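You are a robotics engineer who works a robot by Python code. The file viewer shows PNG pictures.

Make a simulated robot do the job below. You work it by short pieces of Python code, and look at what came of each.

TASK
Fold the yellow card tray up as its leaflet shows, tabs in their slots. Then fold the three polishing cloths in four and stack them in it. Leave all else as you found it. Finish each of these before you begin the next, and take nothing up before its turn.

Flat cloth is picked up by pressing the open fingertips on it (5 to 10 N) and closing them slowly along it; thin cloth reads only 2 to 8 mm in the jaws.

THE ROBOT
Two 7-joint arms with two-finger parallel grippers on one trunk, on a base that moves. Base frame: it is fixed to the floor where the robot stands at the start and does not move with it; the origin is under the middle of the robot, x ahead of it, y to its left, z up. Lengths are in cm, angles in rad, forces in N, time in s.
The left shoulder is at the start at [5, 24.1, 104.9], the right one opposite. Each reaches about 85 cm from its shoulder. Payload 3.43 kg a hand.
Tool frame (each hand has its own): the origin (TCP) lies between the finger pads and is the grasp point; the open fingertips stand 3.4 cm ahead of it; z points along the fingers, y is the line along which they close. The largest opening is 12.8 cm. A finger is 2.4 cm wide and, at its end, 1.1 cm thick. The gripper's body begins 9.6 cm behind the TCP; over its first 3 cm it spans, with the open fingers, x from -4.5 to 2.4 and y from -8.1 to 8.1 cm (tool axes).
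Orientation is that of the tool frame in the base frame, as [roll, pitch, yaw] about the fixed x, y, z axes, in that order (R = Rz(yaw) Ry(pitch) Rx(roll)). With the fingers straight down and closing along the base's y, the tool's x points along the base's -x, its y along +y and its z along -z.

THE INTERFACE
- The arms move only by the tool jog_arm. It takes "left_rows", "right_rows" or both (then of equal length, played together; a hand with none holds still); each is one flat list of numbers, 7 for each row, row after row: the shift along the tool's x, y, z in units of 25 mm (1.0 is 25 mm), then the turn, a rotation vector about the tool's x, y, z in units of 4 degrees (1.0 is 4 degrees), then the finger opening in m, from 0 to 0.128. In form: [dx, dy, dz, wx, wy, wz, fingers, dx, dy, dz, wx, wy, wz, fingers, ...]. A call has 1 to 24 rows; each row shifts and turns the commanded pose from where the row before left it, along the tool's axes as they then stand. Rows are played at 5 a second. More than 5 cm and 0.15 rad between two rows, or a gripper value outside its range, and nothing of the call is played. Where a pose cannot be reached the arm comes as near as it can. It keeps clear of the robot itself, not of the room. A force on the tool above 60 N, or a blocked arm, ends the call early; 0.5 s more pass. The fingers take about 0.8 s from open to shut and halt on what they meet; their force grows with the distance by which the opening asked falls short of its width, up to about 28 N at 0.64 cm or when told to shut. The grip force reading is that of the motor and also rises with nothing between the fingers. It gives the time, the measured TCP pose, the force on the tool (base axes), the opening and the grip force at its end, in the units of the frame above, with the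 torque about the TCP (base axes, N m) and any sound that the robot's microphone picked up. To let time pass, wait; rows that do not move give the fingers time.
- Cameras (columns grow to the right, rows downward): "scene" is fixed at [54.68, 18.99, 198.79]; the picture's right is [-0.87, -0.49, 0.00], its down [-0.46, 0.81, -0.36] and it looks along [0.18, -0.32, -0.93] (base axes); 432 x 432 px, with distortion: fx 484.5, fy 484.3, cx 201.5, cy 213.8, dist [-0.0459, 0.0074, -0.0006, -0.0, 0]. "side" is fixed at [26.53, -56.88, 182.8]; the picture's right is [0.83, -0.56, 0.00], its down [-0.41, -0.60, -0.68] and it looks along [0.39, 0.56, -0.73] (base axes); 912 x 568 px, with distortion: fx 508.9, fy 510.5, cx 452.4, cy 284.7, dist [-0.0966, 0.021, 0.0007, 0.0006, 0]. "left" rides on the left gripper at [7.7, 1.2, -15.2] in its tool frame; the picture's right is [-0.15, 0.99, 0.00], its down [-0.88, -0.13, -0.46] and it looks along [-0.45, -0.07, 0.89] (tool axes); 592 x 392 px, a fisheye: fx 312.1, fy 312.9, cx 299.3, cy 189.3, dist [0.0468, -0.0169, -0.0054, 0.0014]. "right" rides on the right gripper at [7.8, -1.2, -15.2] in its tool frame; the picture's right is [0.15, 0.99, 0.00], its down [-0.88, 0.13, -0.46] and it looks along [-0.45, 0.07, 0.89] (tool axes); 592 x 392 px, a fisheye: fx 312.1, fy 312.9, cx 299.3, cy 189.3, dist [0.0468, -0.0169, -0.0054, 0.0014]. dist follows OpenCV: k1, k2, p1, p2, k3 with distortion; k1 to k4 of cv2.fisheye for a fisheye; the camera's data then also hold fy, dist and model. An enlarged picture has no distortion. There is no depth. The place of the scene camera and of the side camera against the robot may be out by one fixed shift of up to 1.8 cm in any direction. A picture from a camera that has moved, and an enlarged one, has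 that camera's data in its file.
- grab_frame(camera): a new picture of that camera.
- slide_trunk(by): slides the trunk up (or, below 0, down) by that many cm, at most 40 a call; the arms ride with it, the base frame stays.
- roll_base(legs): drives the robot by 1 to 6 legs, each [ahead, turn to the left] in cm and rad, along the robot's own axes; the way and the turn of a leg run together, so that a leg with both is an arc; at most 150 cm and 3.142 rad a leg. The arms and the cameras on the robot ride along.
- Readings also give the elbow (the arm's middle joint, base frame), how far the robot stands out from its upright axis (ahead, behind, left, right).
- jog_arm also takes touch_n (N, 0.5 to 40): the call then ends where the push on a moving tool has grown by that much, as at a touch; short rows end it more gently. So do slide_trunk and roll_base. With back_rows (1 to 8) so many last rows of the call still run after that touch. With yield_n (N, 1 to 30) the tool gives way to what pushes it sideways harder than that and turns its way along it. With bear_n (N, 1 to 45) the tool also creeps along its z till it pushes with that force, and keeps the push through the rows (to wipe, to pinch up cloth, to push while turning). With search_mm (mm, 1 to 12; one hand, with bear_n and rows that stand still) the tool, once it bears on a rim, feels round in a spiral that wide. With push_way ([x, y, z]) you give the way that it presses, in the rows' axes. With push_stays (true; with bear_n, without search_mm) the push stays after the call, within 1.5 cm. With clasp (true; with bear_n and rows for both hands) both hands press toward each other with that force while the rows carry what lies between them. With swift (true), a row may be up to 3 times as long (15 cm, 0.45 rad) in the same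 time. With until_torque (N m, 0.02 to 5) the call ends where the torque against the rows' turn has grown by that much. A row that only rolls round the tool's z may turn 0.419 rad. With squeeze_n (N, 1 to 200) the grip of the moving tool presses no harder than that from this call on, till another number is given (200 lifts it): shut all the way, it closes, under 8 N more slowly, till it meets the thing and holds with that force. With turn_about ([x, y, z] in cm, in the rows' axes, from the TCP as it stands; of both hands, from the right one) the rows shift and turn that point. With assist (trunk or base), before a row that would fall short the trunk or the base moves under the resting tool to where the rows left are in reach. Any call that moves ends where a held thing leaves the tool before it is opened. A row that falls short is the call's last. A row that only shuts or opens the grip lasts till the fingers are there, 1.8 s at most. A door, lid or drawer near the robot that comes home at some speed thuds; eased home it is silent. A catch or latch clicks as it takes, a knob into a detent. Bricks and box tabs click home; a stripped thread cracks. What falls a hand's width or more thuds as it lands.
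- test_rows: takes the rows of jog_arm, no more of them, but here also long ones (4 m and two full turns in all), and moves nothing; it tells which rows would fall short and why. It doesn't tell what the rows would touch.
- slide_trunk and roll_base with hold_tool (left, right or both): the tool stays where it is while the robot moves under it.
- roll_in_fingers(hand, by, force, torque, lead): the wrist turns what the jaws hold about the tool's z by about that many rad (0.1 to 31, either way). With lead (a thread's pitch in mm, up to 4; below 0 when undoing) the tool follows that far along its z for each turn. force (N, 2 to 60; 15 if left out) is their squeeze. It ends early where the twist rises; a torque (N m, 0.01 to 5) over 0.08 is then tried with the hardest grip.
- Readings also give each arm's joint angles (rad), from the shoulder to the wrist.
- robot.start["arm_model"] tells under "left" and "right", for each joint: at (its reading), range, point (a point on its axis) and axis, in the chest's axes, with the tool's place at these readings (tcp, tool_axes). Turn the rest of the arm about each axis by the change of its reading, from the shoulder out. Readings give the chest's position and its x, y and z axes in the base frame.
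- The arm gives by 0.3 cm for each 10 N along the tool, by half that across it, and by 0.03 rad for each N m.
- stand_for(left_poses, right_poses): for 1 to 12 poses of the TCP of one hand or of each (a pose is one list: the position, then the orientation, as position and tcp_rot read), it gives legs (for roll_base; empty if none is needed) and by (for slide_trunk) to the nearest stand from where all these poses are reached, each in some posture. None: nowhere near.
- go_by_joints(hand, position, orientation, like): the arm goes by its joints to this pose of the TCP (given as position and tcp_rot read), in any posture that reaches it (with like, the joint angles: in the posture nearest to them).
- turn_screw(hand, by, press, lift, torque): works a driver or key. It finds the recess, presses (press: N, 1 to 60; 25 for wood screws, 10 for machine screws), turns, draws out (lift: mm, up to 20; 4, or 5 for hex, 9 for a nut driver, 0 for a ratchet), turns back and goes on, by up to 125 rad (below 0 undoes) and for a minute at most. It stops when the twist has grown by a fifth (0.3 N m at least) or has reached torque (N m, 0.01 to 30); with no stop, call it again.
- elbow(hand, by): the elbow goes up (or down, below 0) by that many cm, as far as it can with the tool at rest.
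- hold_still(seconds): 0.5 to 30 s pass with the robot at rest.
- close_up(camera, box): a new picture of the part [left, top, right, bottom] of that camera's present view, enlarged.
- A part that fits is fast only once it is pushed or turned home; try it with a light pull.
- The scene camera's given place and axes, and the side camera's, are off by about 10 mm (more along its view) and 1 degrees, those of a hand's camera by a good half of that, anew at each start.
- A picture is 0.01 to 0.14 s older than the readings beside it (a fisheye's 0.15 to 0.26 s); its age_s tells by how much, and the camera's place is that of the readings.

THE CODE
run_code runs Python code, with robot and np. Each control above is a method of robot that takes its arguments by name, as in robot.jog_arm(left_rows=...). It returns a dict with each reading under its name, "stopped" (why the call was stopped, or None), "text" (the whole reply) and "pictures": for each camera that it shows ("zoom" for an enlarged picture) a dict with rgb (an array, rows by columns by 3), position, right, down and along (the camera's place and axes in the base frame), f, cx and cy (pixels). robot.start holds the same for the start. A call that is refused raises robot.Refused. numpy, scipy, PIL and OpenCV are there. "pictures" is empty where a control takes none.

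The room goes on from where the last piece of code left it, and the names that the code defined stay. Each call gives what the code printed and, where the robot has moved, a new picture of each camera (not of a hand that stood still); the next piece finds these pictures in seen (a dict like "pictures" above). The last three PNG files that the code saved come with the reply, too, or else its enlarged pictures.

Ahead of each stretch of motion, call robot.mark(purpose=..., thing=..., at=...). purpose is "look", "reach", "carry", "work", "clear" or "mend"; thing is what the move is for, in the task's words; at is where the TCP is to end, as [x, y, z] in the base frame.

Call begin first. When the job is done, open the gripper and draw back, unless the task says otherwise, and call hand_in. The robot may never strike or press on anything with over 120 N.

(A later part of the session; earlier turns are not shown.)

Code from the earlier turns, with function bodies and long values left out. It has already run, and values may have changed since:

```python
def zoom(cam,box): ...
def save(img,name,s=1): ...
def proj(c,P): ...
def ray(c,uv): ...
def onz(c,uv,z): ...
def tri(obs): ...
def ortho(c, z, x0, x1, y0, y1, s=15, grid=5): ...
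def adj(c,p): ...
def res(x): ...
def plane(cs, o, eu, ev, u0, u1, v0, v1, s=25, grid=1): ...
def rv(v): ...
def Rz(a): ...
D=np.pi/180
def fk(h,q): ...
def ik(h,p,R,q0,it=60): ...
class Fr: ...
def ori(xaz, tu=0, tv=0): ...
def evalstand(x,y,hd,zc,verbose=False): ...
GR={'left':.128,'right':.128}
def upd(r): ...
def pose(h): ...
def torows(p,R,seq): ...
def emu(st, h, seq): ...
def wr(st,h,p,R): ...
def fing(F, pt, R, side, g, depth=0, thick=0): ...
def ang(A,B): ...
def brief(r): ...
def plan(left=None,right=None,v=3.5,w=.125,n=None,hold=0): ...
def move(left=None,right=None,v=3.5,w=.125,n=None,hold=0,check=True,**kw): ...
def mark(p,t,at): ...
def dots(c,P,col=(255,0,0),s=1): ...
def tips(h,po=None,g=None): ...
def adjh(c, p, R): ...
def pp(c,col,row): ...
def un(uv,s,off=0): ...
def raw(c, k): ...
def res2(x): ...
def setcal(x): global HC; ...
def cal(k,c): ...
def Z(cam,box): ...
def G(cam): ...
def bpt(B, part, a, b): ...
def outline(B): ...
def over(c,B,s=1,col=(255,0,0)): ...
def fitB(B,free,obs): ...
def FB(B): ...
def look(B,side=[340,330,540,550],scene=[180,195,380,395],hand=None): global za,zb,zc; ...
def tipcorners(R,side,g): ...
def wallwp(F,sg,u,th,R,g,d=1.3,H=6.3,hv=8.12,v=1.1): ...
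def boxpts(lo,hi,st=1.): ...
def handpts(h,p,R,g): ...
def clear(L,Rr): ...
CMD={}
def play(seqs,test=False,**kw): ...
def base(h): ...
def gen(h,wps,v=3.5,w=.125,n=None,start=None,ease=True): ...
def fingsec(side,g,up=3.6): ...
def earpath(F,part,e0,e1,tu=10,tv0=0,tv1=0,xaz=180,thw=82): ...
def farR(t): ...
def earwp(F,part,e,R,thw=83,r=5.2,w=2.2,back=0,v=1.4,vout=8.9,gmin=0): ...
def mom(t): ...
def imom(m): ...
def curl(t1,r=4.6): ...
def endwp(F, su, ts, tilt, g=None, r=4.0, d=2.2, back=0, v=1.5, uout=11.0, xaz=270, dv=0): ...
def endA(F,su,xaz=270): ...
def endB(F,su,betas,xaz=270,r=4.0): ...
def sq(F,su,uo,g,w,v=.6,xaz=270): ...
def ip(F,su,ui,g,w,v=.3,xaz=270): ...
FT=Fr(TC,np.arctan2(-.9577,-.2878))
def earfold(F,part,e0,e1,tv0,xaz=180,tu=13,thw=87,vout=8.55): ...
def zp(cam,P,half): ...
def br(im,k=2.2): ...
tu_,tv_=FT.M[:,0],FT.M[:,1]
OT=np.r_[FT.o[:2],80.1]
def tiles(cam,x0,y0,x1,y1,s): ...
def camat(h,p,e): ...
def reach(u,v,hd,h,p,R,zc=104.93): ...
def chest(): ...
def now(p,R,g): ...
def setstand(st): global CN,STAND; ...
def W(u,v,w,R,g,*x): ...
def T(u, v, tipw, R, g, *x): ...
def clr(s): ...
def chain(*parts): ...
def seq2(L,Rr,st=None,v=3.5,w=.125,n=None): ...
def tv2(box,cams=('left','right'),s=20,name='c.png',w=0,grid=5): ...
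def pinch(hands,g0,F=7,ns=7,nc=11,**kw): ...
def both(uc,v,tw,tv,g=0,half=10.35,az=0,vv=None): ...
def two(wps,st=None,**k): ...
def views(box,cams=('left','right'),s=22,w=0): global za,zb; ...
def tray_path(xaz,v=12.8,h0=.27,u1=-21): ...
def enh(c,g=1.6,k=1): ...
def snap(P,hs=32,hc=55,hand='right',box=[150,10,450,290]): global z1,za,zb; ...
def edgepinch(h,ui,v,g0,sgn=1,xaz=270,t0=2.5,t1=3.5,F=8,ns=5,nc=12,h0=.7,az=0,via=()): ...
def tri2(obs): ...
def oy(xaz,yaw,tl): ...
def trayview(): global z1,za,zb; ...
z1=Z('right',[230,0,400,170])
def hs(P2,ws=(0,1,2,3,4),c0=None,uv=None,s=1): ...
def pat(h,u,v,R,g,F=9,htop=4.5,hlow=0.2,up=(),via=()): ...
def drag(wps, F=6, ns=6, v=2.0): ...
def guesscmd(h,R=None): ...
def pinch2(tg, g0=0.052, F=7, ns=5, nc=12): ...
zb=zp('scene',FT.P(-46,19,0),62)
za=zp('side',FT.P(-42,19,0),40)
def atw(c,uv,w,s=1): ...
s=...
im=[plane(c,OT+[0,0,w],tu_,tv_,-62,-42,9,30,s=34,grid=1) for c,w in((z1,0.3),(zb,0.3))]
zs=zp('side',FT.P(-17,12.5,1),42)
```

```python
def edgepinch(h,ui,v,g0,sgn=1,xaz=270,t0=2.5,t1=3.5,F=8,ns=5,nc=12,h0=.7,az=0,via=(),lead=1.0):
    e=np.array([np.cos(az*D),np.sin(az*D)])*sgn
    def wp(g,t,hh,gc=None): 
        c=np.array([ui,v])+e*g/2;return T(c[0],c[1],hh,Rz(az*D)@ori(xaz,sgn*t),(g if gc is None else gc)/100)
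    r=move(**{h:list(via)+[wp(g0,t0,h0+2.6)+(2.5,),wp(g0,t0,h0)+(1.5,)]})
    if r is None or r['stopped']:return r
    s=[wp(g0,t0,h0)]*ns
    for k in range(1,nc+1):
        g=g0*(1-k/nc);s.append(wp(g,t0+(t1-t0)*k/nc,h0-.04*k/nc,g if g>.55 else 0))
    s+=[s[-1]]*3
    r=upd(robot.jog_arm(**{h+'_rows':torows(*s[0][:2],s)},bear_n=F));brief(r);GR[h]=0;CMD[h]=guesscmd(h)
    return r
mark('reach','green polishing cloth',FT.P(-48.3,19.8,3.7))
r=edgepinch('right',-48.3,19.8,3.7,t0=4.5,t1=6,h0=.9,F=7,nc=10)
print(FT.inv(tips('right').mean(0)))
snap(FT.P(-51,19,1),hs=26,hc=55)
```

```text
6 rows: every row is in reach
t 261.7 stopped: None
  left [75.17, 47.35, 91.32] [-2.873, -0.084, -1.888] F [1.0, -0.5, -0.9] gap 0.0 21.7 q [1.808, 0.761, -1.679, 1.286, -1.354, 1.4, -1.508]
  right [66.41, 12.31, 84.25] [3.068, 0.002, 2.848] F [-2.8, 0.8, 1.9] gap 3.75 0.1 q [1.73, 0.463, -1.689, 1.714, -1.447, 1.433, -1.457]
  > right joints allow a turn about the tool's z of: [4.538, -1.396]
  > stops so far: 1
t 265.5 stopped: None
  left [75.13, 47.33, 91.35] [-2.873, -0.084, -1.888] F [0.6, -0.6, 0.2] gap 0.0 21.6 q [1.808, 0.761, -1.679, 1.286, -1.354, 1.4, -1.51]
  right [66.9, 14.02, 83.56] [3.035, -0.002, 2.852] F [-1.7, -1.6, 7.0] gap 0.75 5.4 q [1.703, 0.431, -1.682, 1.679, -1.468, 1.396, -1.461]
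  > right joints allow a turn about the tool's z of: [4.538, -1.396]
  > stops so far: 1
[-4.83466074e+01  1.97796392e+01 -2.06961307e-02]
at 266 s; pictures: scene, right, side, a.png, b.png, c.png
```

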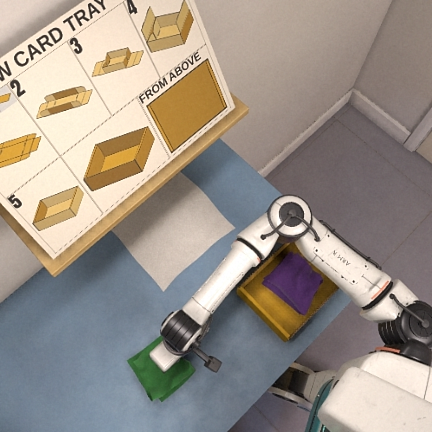

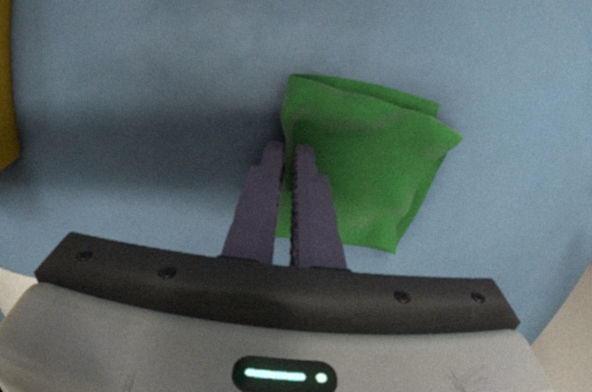

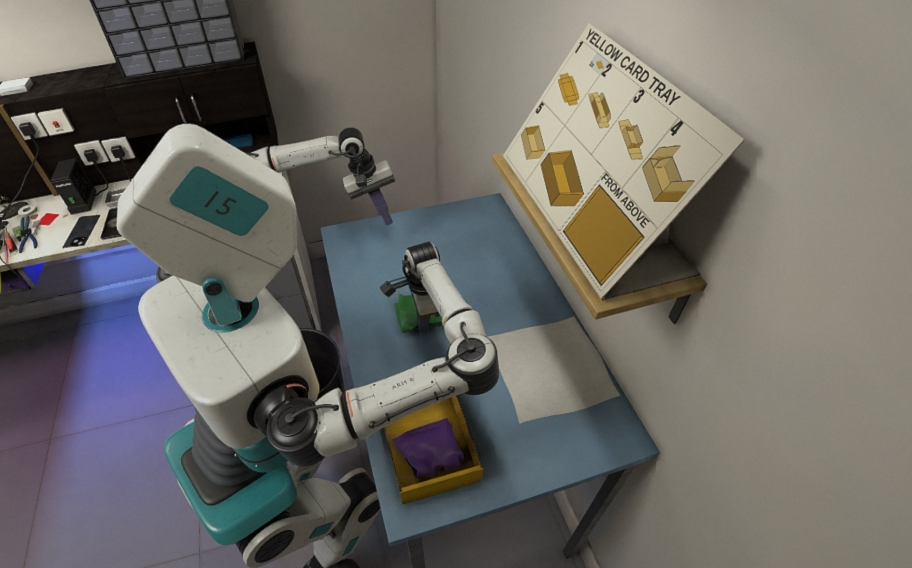

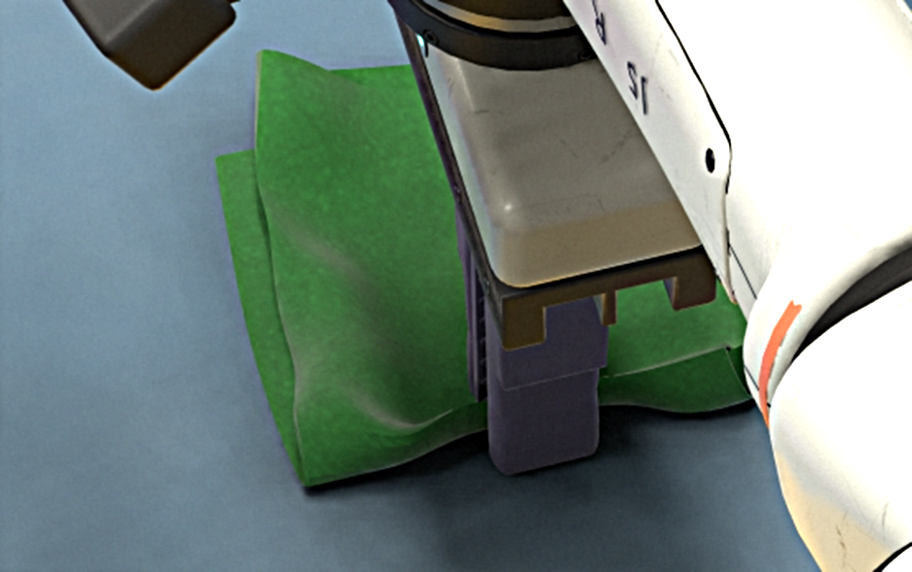

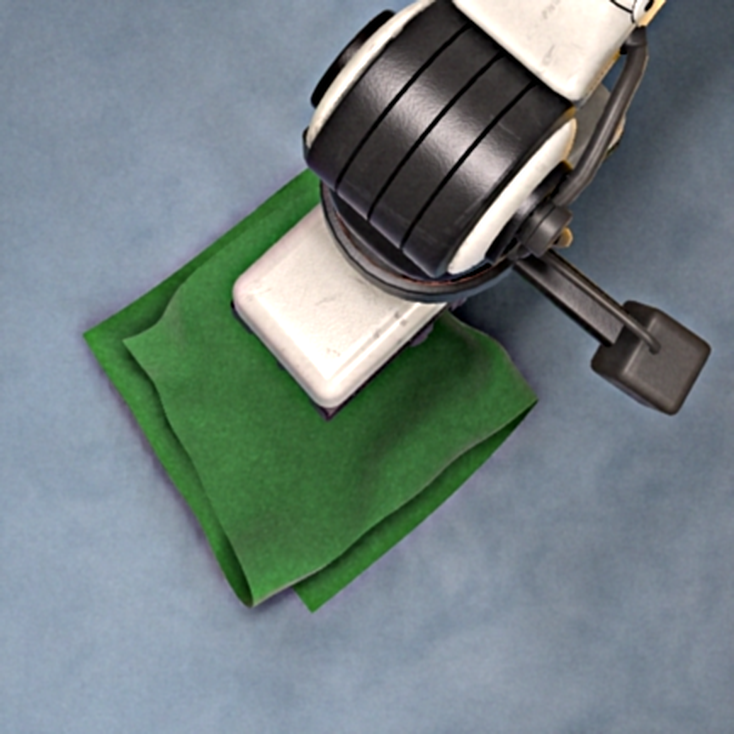

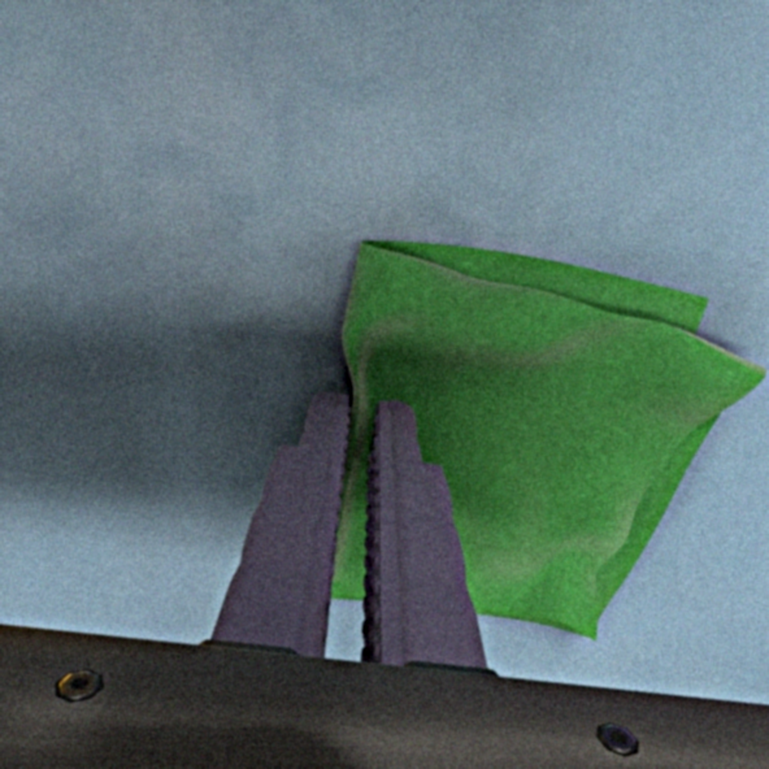

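```python
r=upd(robot.jog_arm(right_rows=[0,0,0,0,0,0,0]*2));brief(r)
z2=zp('side',FT.P(-48.5,19.8,1),18);save(enh(z2,2.2,.7),'a.png')
z1=Z('right',[230,60,370,200]);save(enh(z1,1.8,.8),'c.png',1.3)
zb=zp('scene',FT.P(-53,19,0),52);save(enh(plane(zb,OT+[0,0,.3],tu_,tv_,-64,-42,9,30,s=32,grid=1),1.3,.6),'b.png')
```

```text
t 266.0 stopped: None
  left [75.13, 47.34, 91.34] [-2.873, -0.084, -1.888] F [0.6, -0.5, 0.1] gap 0.0 21.7 q [1.808, 0.761, -1.679, 1.286, -1.354, 1.4, -1.51]
  right [66.91, 14.02, 83.56] [3.035, -0.002, 2.852] F [-1.8, -1.6, 6.9] gap 0.75 5.0 q [1.703, 0.431, -1.682, 1.679, -1.468, 1.396, -1.461]
  > right joints allow a turn about the tool's z of: [4.538, -1.396]
  > stops so far: 1
at 266 s; pictures: scene, side, a.png, c.png, b.png
```

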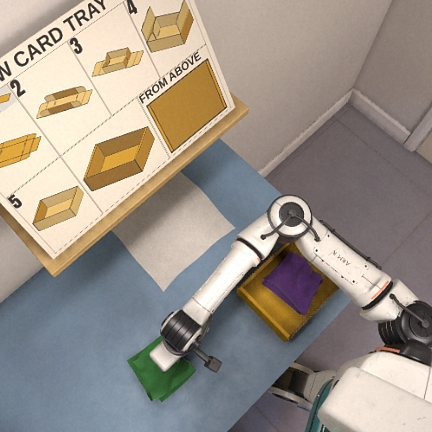

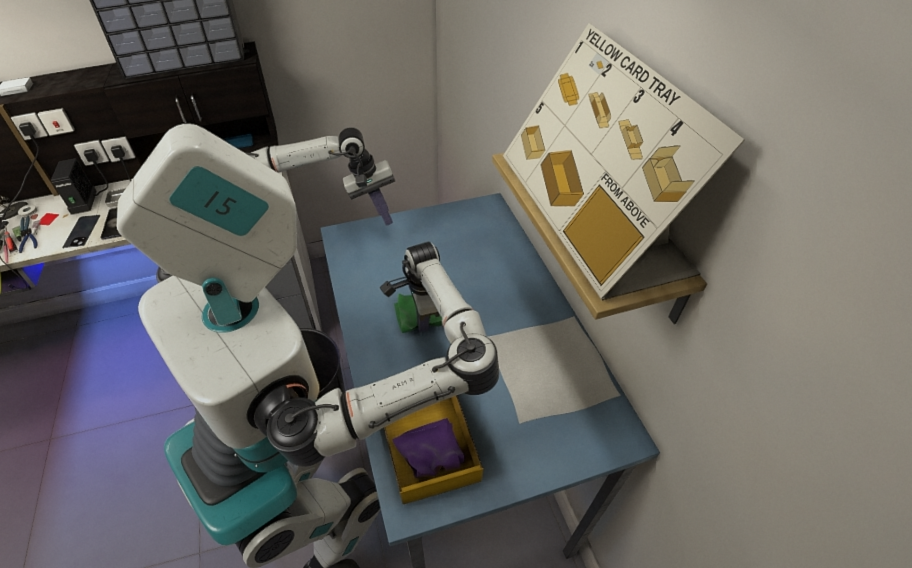

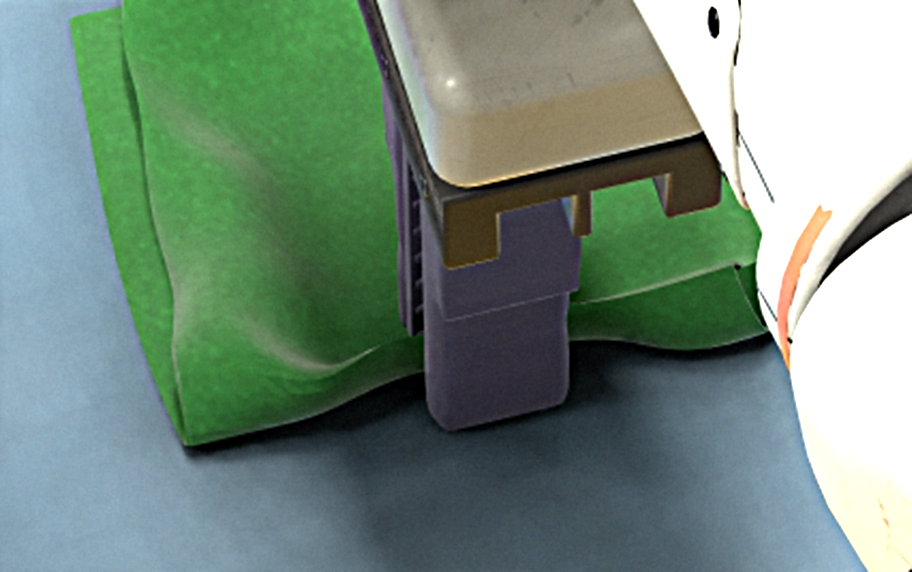

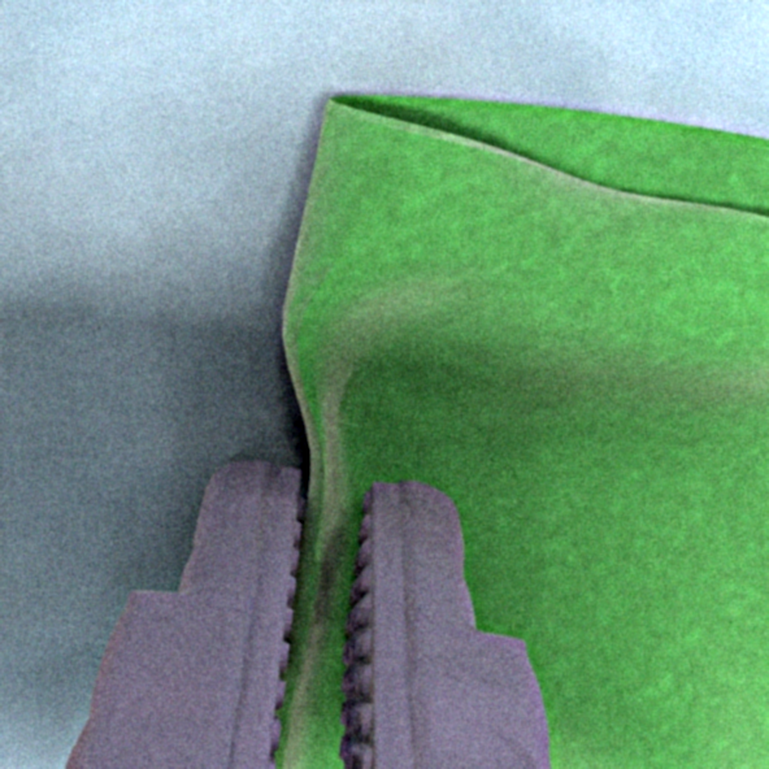

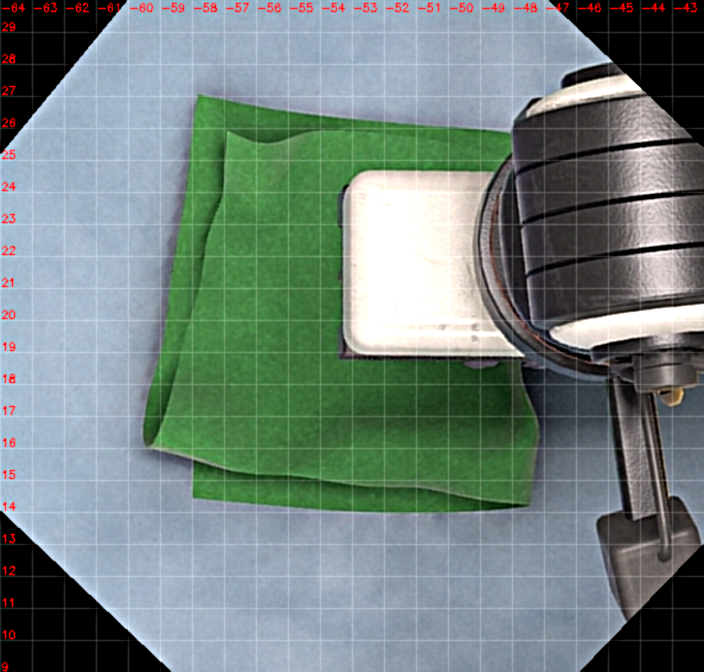

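```python
mark('reach','green polishing cloth',FT.P(-48.1,19.8,3.5))
r=upd(robot.jog_arm(right_rows=[0,0,-.06,0,0,0,0]*2+[0,0,0,0,0,0,0]*4));brief(r);CMD['right']=None
z2=zp('side',FT.P(-48.5,19.8,1),18);save(enh(z2,2.2,.7),'a.png')
z1=Z('right',[230,60,370,200]);save(enh(z1,1.8,.8),'c.png',1.3)
```

```text
t 267.3 stopped: None
  left [75.15, 47.34, 91.34] [-2.873, -0.084, -1.888] F [0.5, -0.7, 0.2] gap 0.0 22.1 q [1.808, 0.761, -1.679, 1.286, -1.354, 1.4, -1.51]
  right [66.91, 14.01, 83.58] [3.037, -0.002, 2.852] F [-2.4, 0.0, 2.6] gap 0.69 3.9 q [1.703, 0.431, -1.682, 1.677, -1.466, 1.398, -1.463]
  > right joints allow a turn about the tool's z of: [4.538, -1.396]
  > stops so far: 1
at 267 s; pictures: scene, side, a.png, c.png
```

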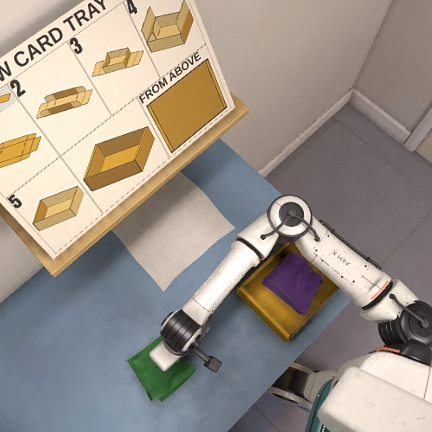

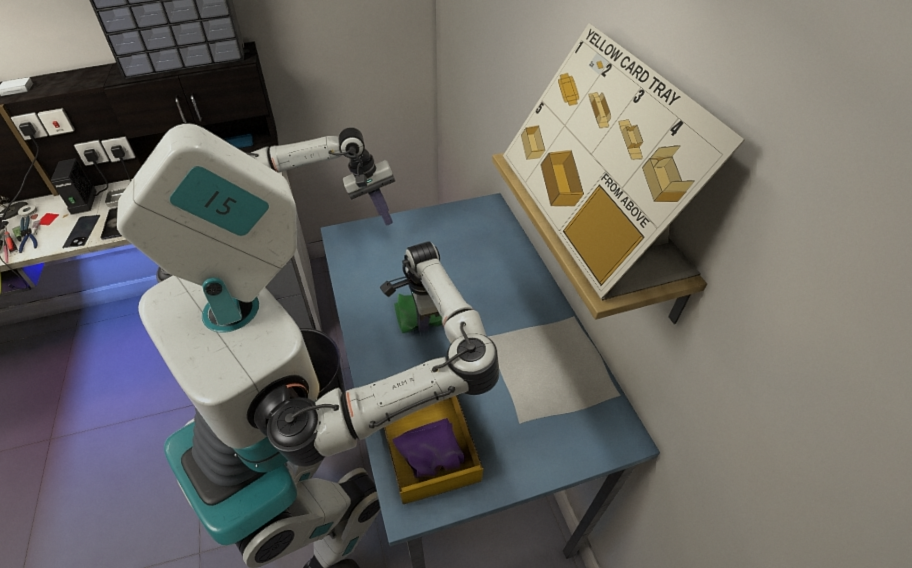

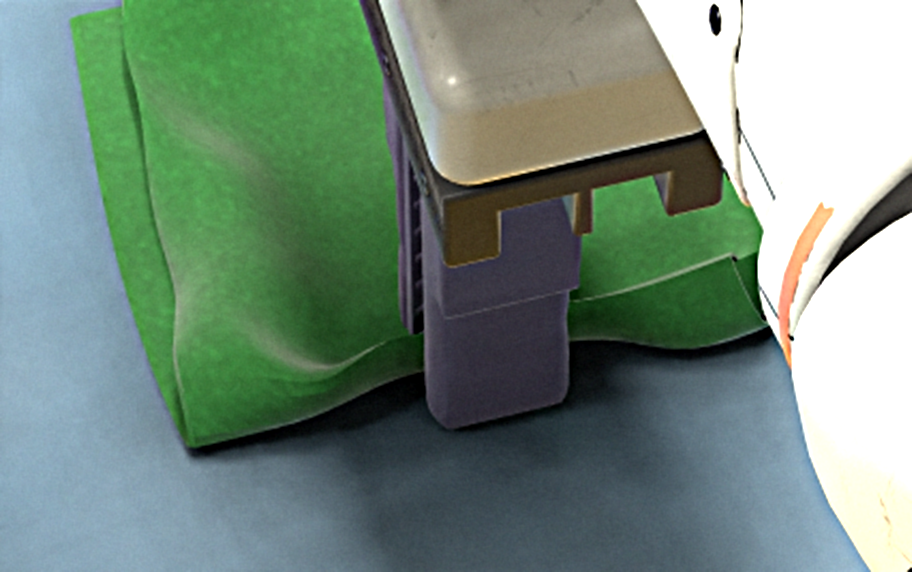

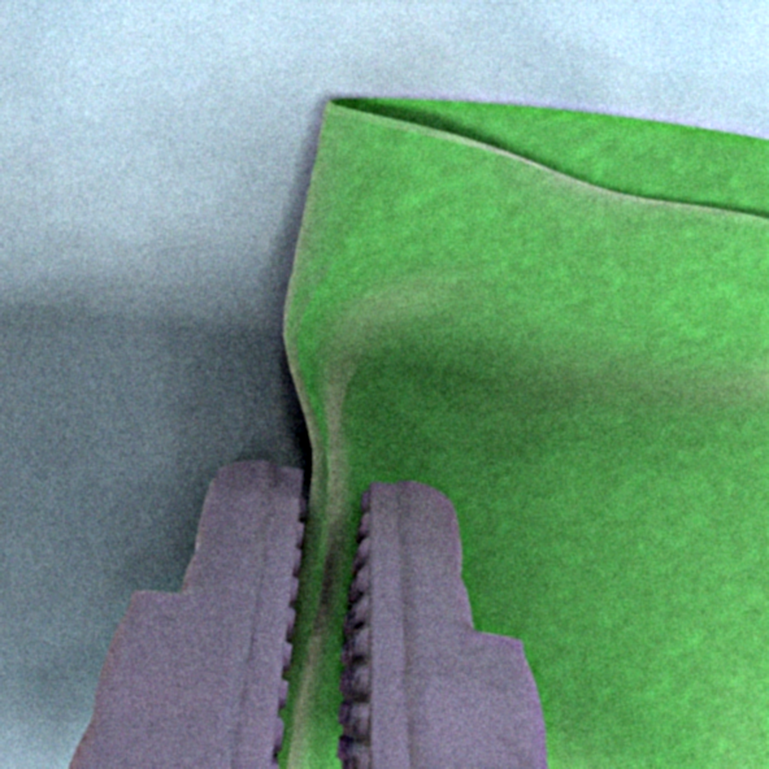

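```python
r=upd(robot.jog_arm(right_rows=[0,0,0,0,0,0,0]*5,squeeze_n=25));brief(r)
z2=zp('side',FT.P(-48.5,19.8,1),18);save(enh(z2,2.2,.7),'a.png')
z1=Z('right',[230,60,370,200]);save(enh(z1,1.8,.8),'c.png',1.3)
```

```text
t 268.4 stopped: None
  left [75.16, 47.34, 91.33] [-2.873, -0.084, -1.888] F [0.4, -0.7, 0.1] gap 0.0 21.5 q [1.808, 0.761, -1.679, 1.286, -1.354, 1.4, -1.51]
  right [66.9, 14.0, 83.61] [3.035, -0.002, 2.852] F [-2.0, 0.9, 1.7] gap 0.24 27.7 q [1.703, 0.433, -1.682, 1.681, -1.466, 1.398, -1.461]
  > right joints allow a turn about the tool's z of: [4.538, -1.396]
  > stops so far: 1
at 268 s; pictures: scene, right, side, a.png, c.png
```

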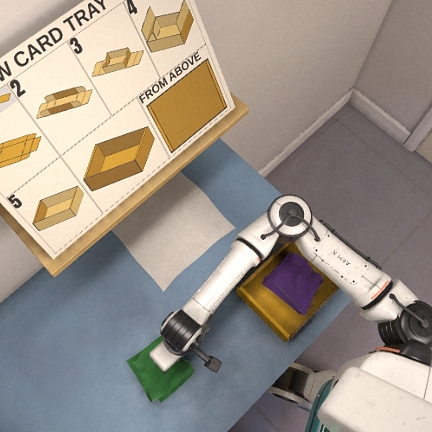

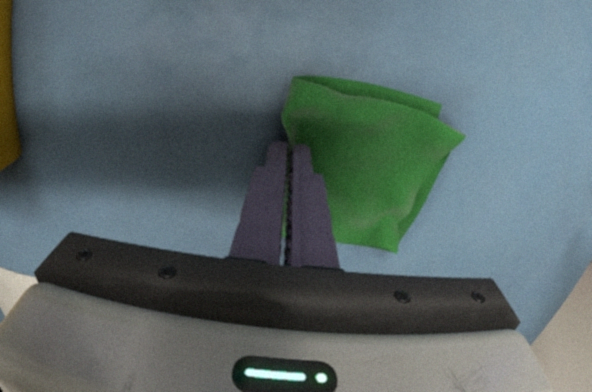

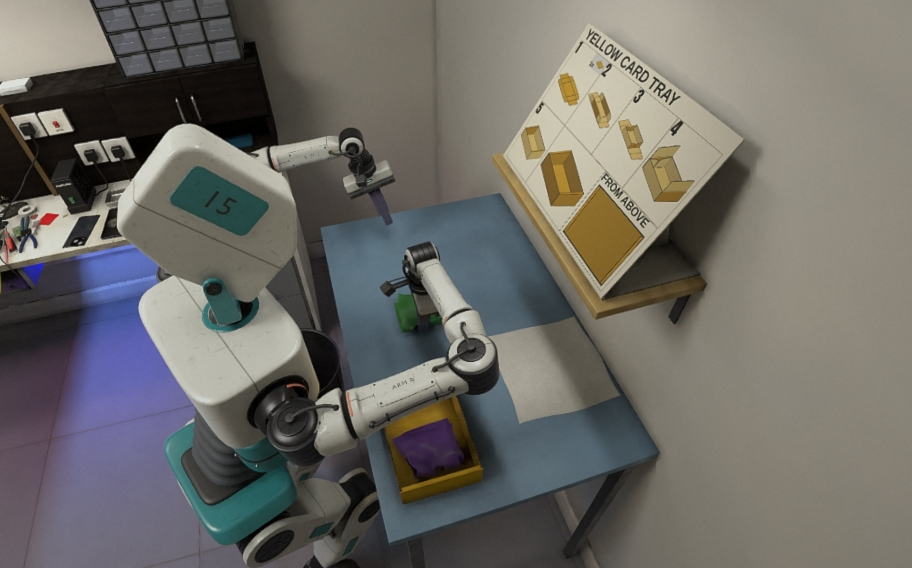

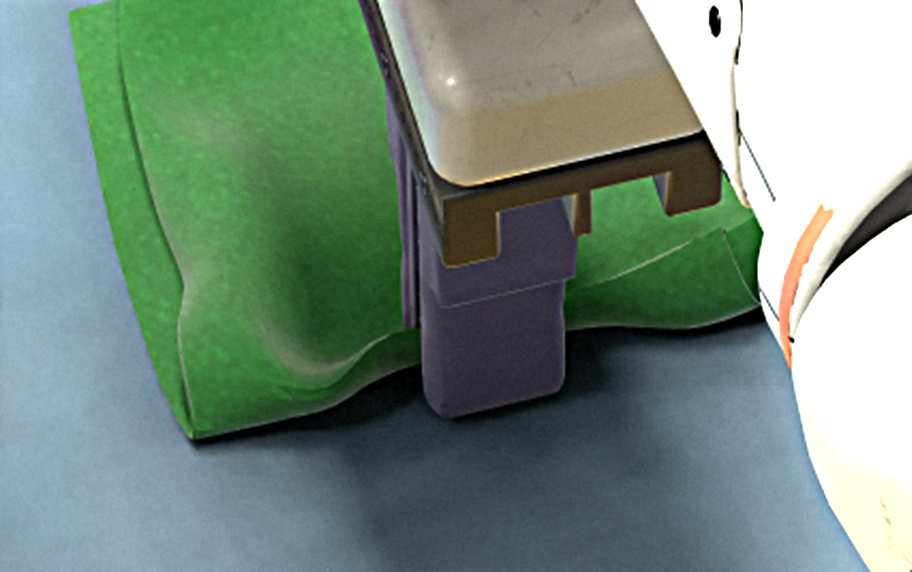

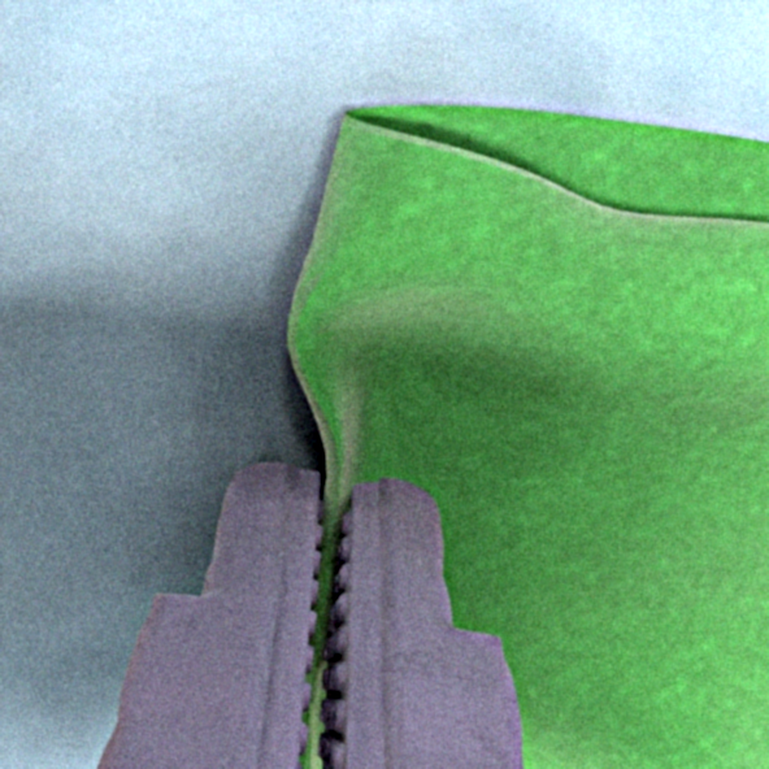

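```python
mark('carry','green polishing cloth',FT.P(-49,19.8,11))
r=move(right=[T(-48.4,19.8,2,ori(270,6),0,1.2),T(-49.3,19.8,7.5,ori(270,8),0,2)])
snap(FT.P(-51,19,4),hs=30,hc=55)
```

```text
6 rows: every row is in reach
t 270.1 stopped: None
  left [75.17, 47.35, 91.31] [-2.873, -0.084, -1.888] F [0.6, -0.7, 0.2] gap 0.0 21.7 q [1.808, 0.761, -1.679, 1.286, -1.354, 1.4, -1.508]
  right [67.15, 14.97, 90.78] [3.012, 0.0, 2.852] F [0.4, 1.9, 0.8] gap 0.24 27.8 q [1.803, 0.41, -1.59, 1.627, -1.367, 1.503, -1.478]
  > right joints allow a turn about the tool's z of: [4.887, -1.396]
  > stops so far: 1
at 270 s; pictures: scene, right, side, a.png, b.png, c.png
```

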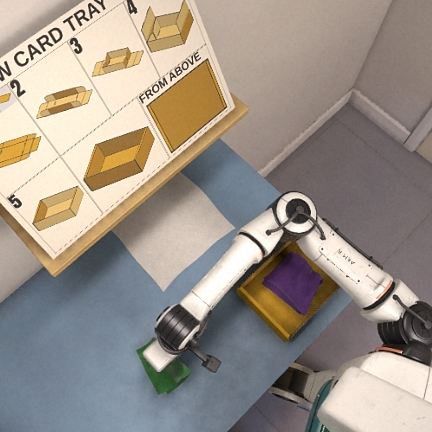

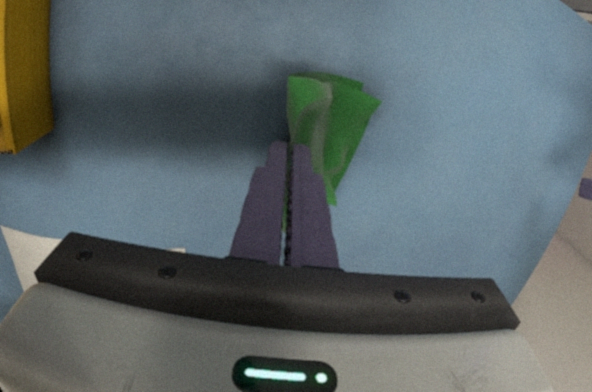

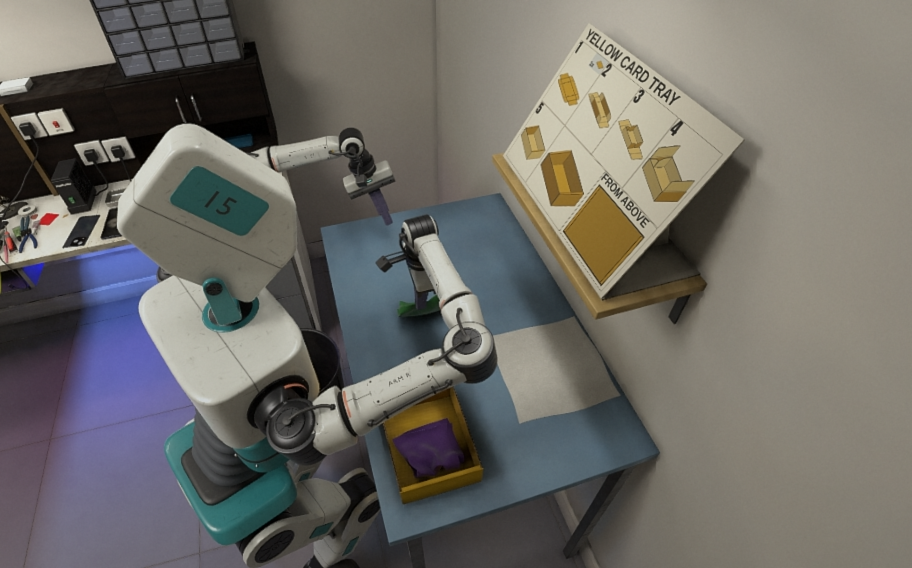

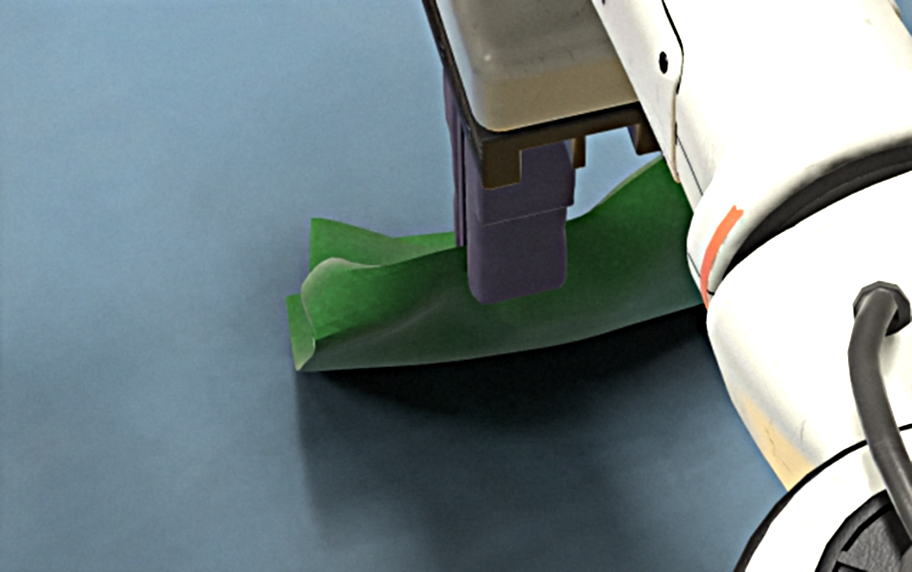

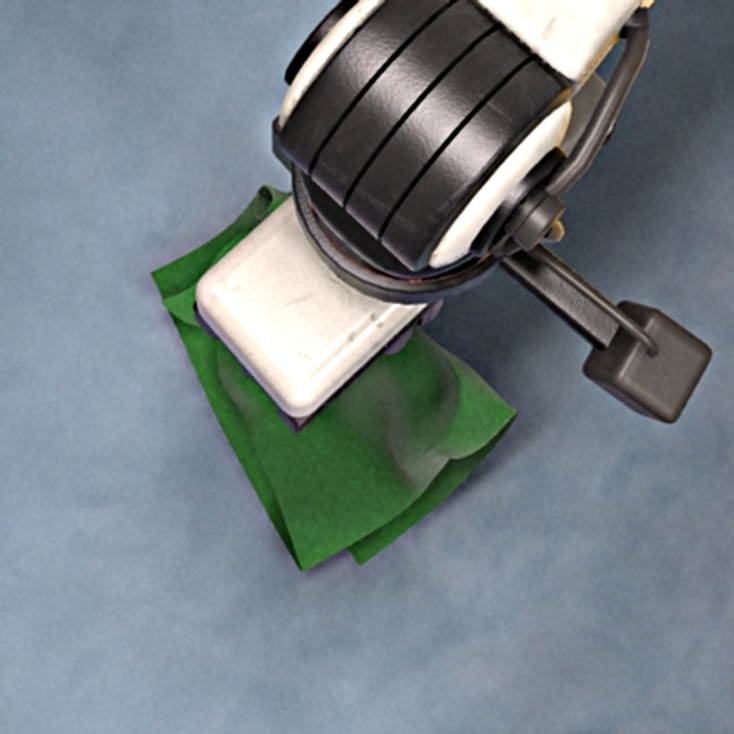

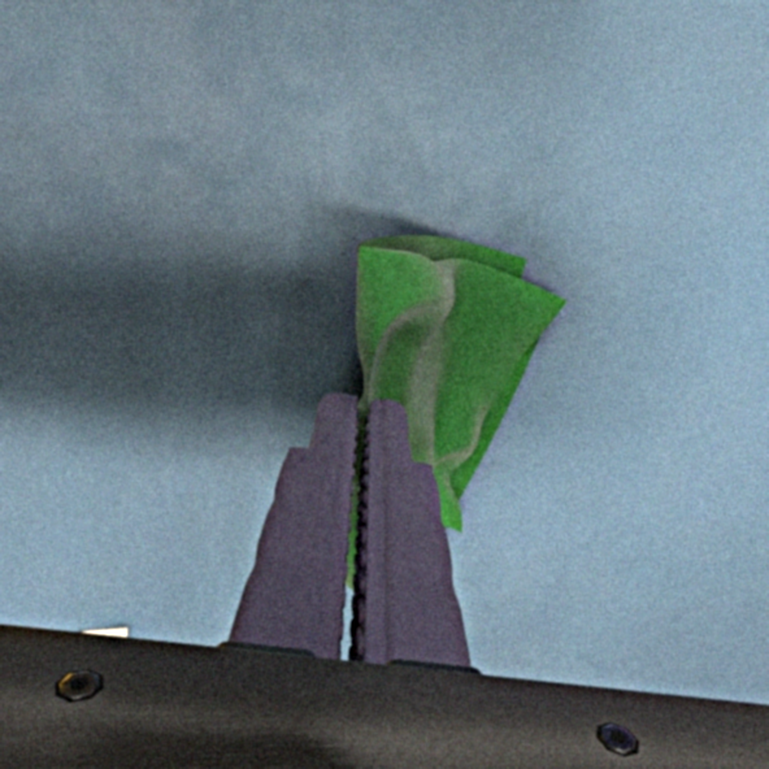

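```python
mark('carry','green polishing cloth',FT.P(-36,16.5,23))
r=move(right=[T(-49,19.6,13,ori(270,10),0,2),T(-44,18.3,18,ori(270,12),0,2.4),T(-36,16.3,20,ori(270,14),0,2.6)])
snap(FT.P(-38,16.5,14),hs=38,hc=62)
print(FT.inv(tips('right').mean(0)))
```

```text
11 rows: every row is in reach
t 272.7 stopped: None
  left [75.16, 47.35, 91.31] [-2.873, -0.085, -1.888] F [2.1, -1.5, -1.0] gap 0.0 21.4 q [1.81, 0.759, -1.677, 1.285, -1.353, 1.401, -1.51]
  right [59.8, 2.66, 103.22] [2.896, 0.002, 2.848] F [-2.2, 2.0, 0.4] gap 0.24 28.3 q [2.004, 0.86, -1.361, 1.976, -1.1, 1.686, -1.464]
  > right joints allow a turn about the tool's z of: [4.887, -1.571]
  > stops so far: 1
[-35.88879423  16.2649882   19.72202903]
at 273 s; pictures: scene, right, side, a.png, b.png, c.png
```

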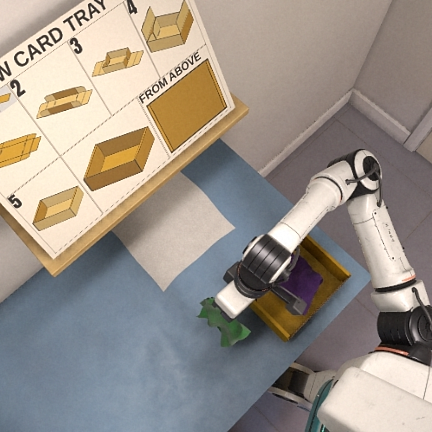

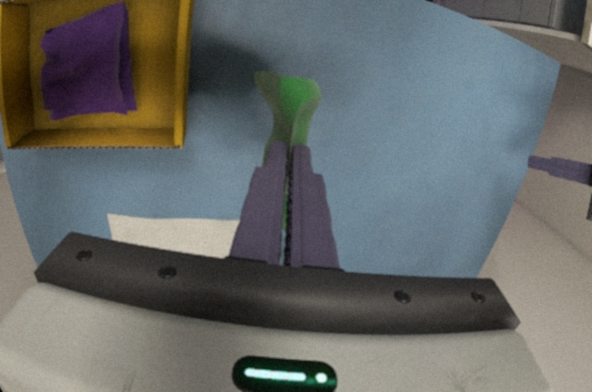

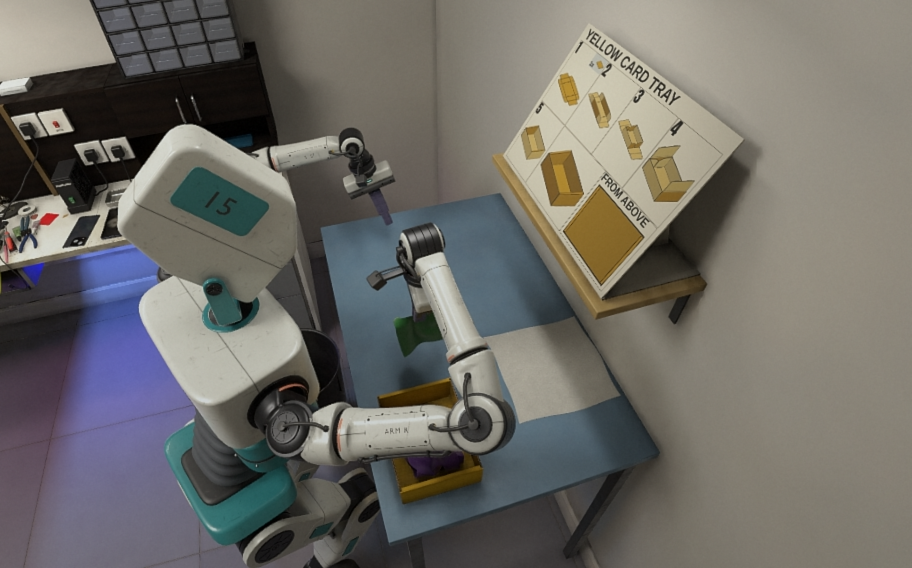

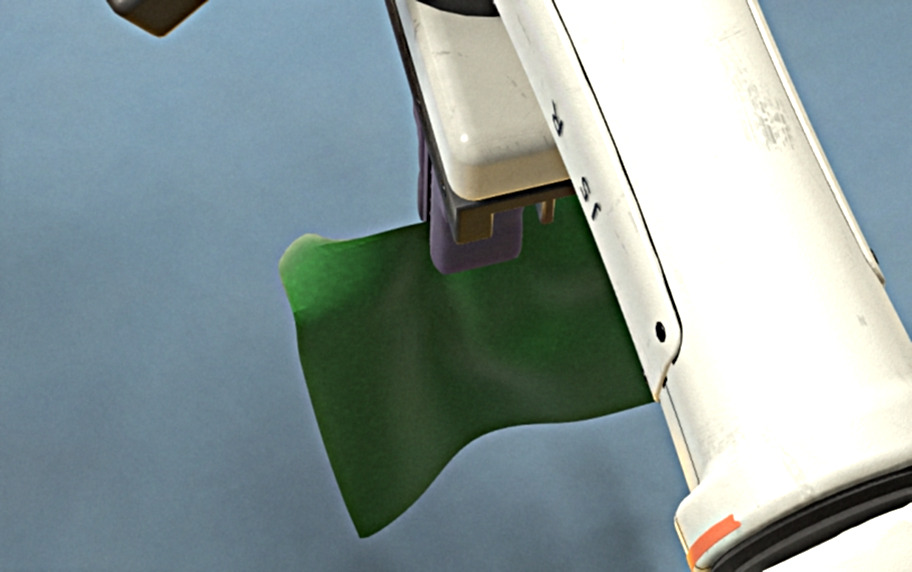

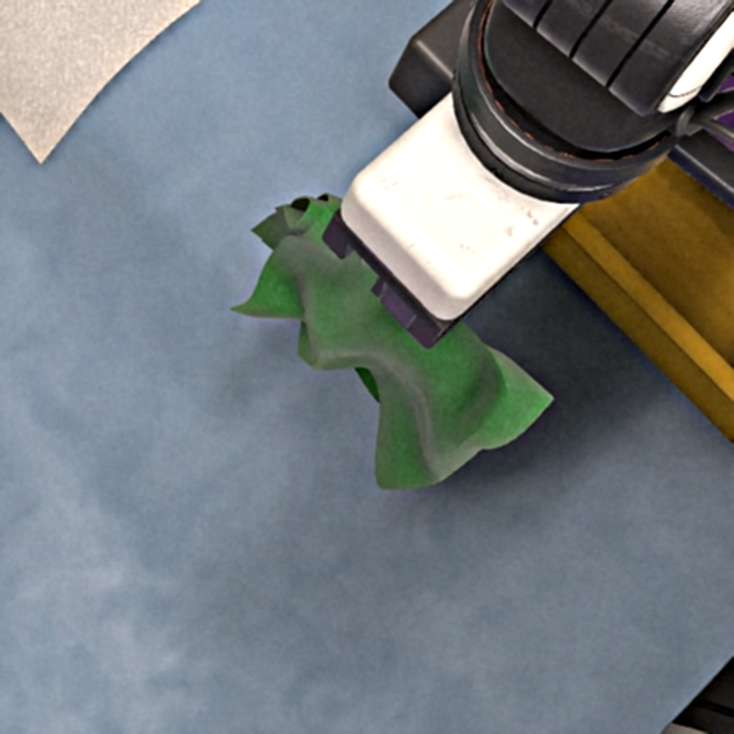

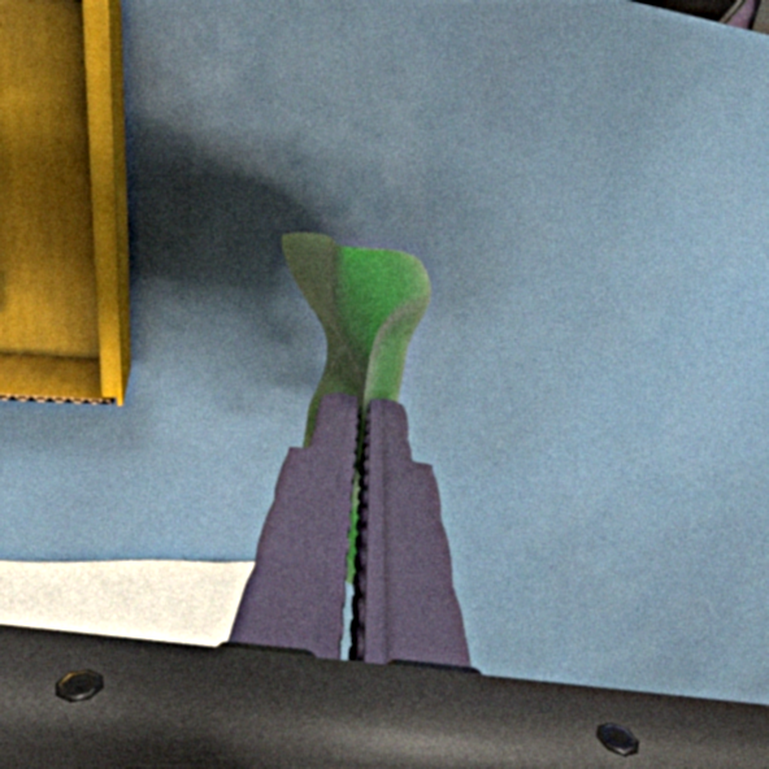

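```python
tp=FT.inv(tips('right').mean(0))+[0,0,0]
a,e=tri2([(z1,(285,235),1.3),(za,(362,537),1)]);print(a-tp,e)
a,e=tri2([(zb,(553,398),1.7),(za,(296,314),1)]);print(a-tp,e)
a,e=tri2([(zb,(378,487),1.7),(z1,(425,270),1.3)]);print(a-tp,e)
for uv in[(480,435),(650,402)]:
    d=ray(za,uv)[0];o=np.array(za['position']);
    for du in(-1,0,1):
        A_=FT.inv(o);Dd=FT.M.T@d;t=(tp[0]+du-A_[0])/Dd[0];print(uv,du,(A_+t*Dd-tp).round(1))
im=[plane(c,OT+[0,0,w],tu_,tv_,-29,-5,2,23,s=30,grid=1) for c,w in((Z('right',[0,0,200,170]),0.5),)]
save(enh(im[0],1.4,.5),'c.png')
```

```text
[  0.98879423  -3.9649882  -12.22202903] [0.02, 0.02]
[ 1.18879423 -5.1649882  -0.72202903] [0.03, 0.03]
[-4.61120577 -3.1649882  -9.52202903] [0.43, 0.43]
(480, 435) -1 [ -1.    0.2 -11.3]
(480, 435) 0 [  0.   0. -10.]
(480, 435) 1 [ 1.  -0.2 -8.6]
(650, 402) -1 [ -1.    5.6 -11.8]
(650, 402) 0 [  0.    5.3 -10.4]
(650, 402) 1 [ 1.  5. -9.]
at 273 s; pictures: c.png
```

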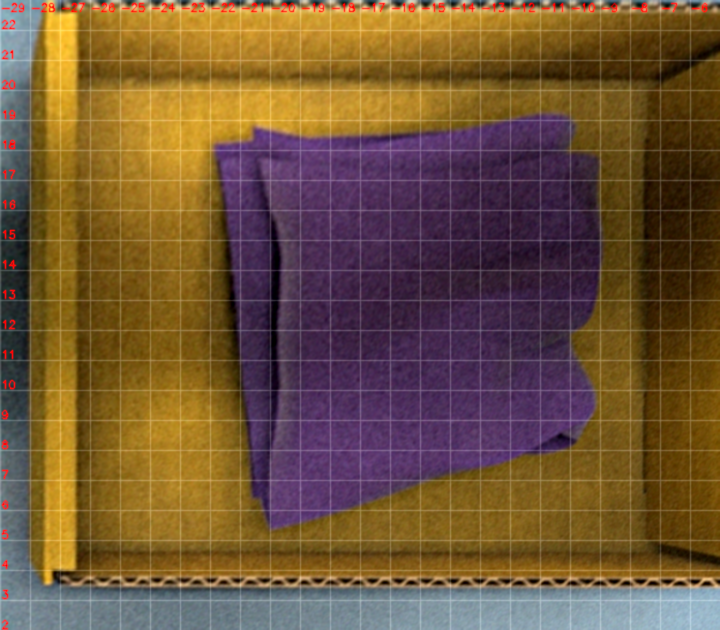

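```python
mark('carry','green polishing cloth',FT.P(-10.2,12.5,7))
r=move(right=[T(-26,13.5,20,ori(270,15),0,2.8),T(-22.5,12.6,17.5,ori(270,16),0,2),T(-22.6,12.5,13,ori(270,17),0,1.6),T(-19.3,12.5,12,ori(270,18),0,1.4),T(-15.7,12.5,10,ori(270,19),0,1.5),T(-12.9,12.5,7.1,ori(270,20),0,1.5),T(-11.4,12.5,4,ori(270,20),0,1.2)])
trayview()
```

```text
21 rows: every row is in reach
t 278.0 stopped: None
  left [75.16, 47.35, 91.32] [-2.873, -0.084, -1.888] F [-1.2, -1.6, 0.1] gap 0.0 21.8 q [1.808, 0.759, -1.679, 1.285, -1.353, 1.401, -1.51]
  right [49.07, -19.91, 87.05] [2.793, -0.002, 2.85] F [-0.5, 0.7, 0.0] gap 0.24 28.0 q [1.815, 2.065, -1.56, 2.431, -1.237, 1.546, -2.295]
  > right joints allow a turn about the tool's z of: [5.411, -0.698]
  > stops so far: 1
at 278 s; pictures: scene, right, side, c.png, a.png, b.png
```

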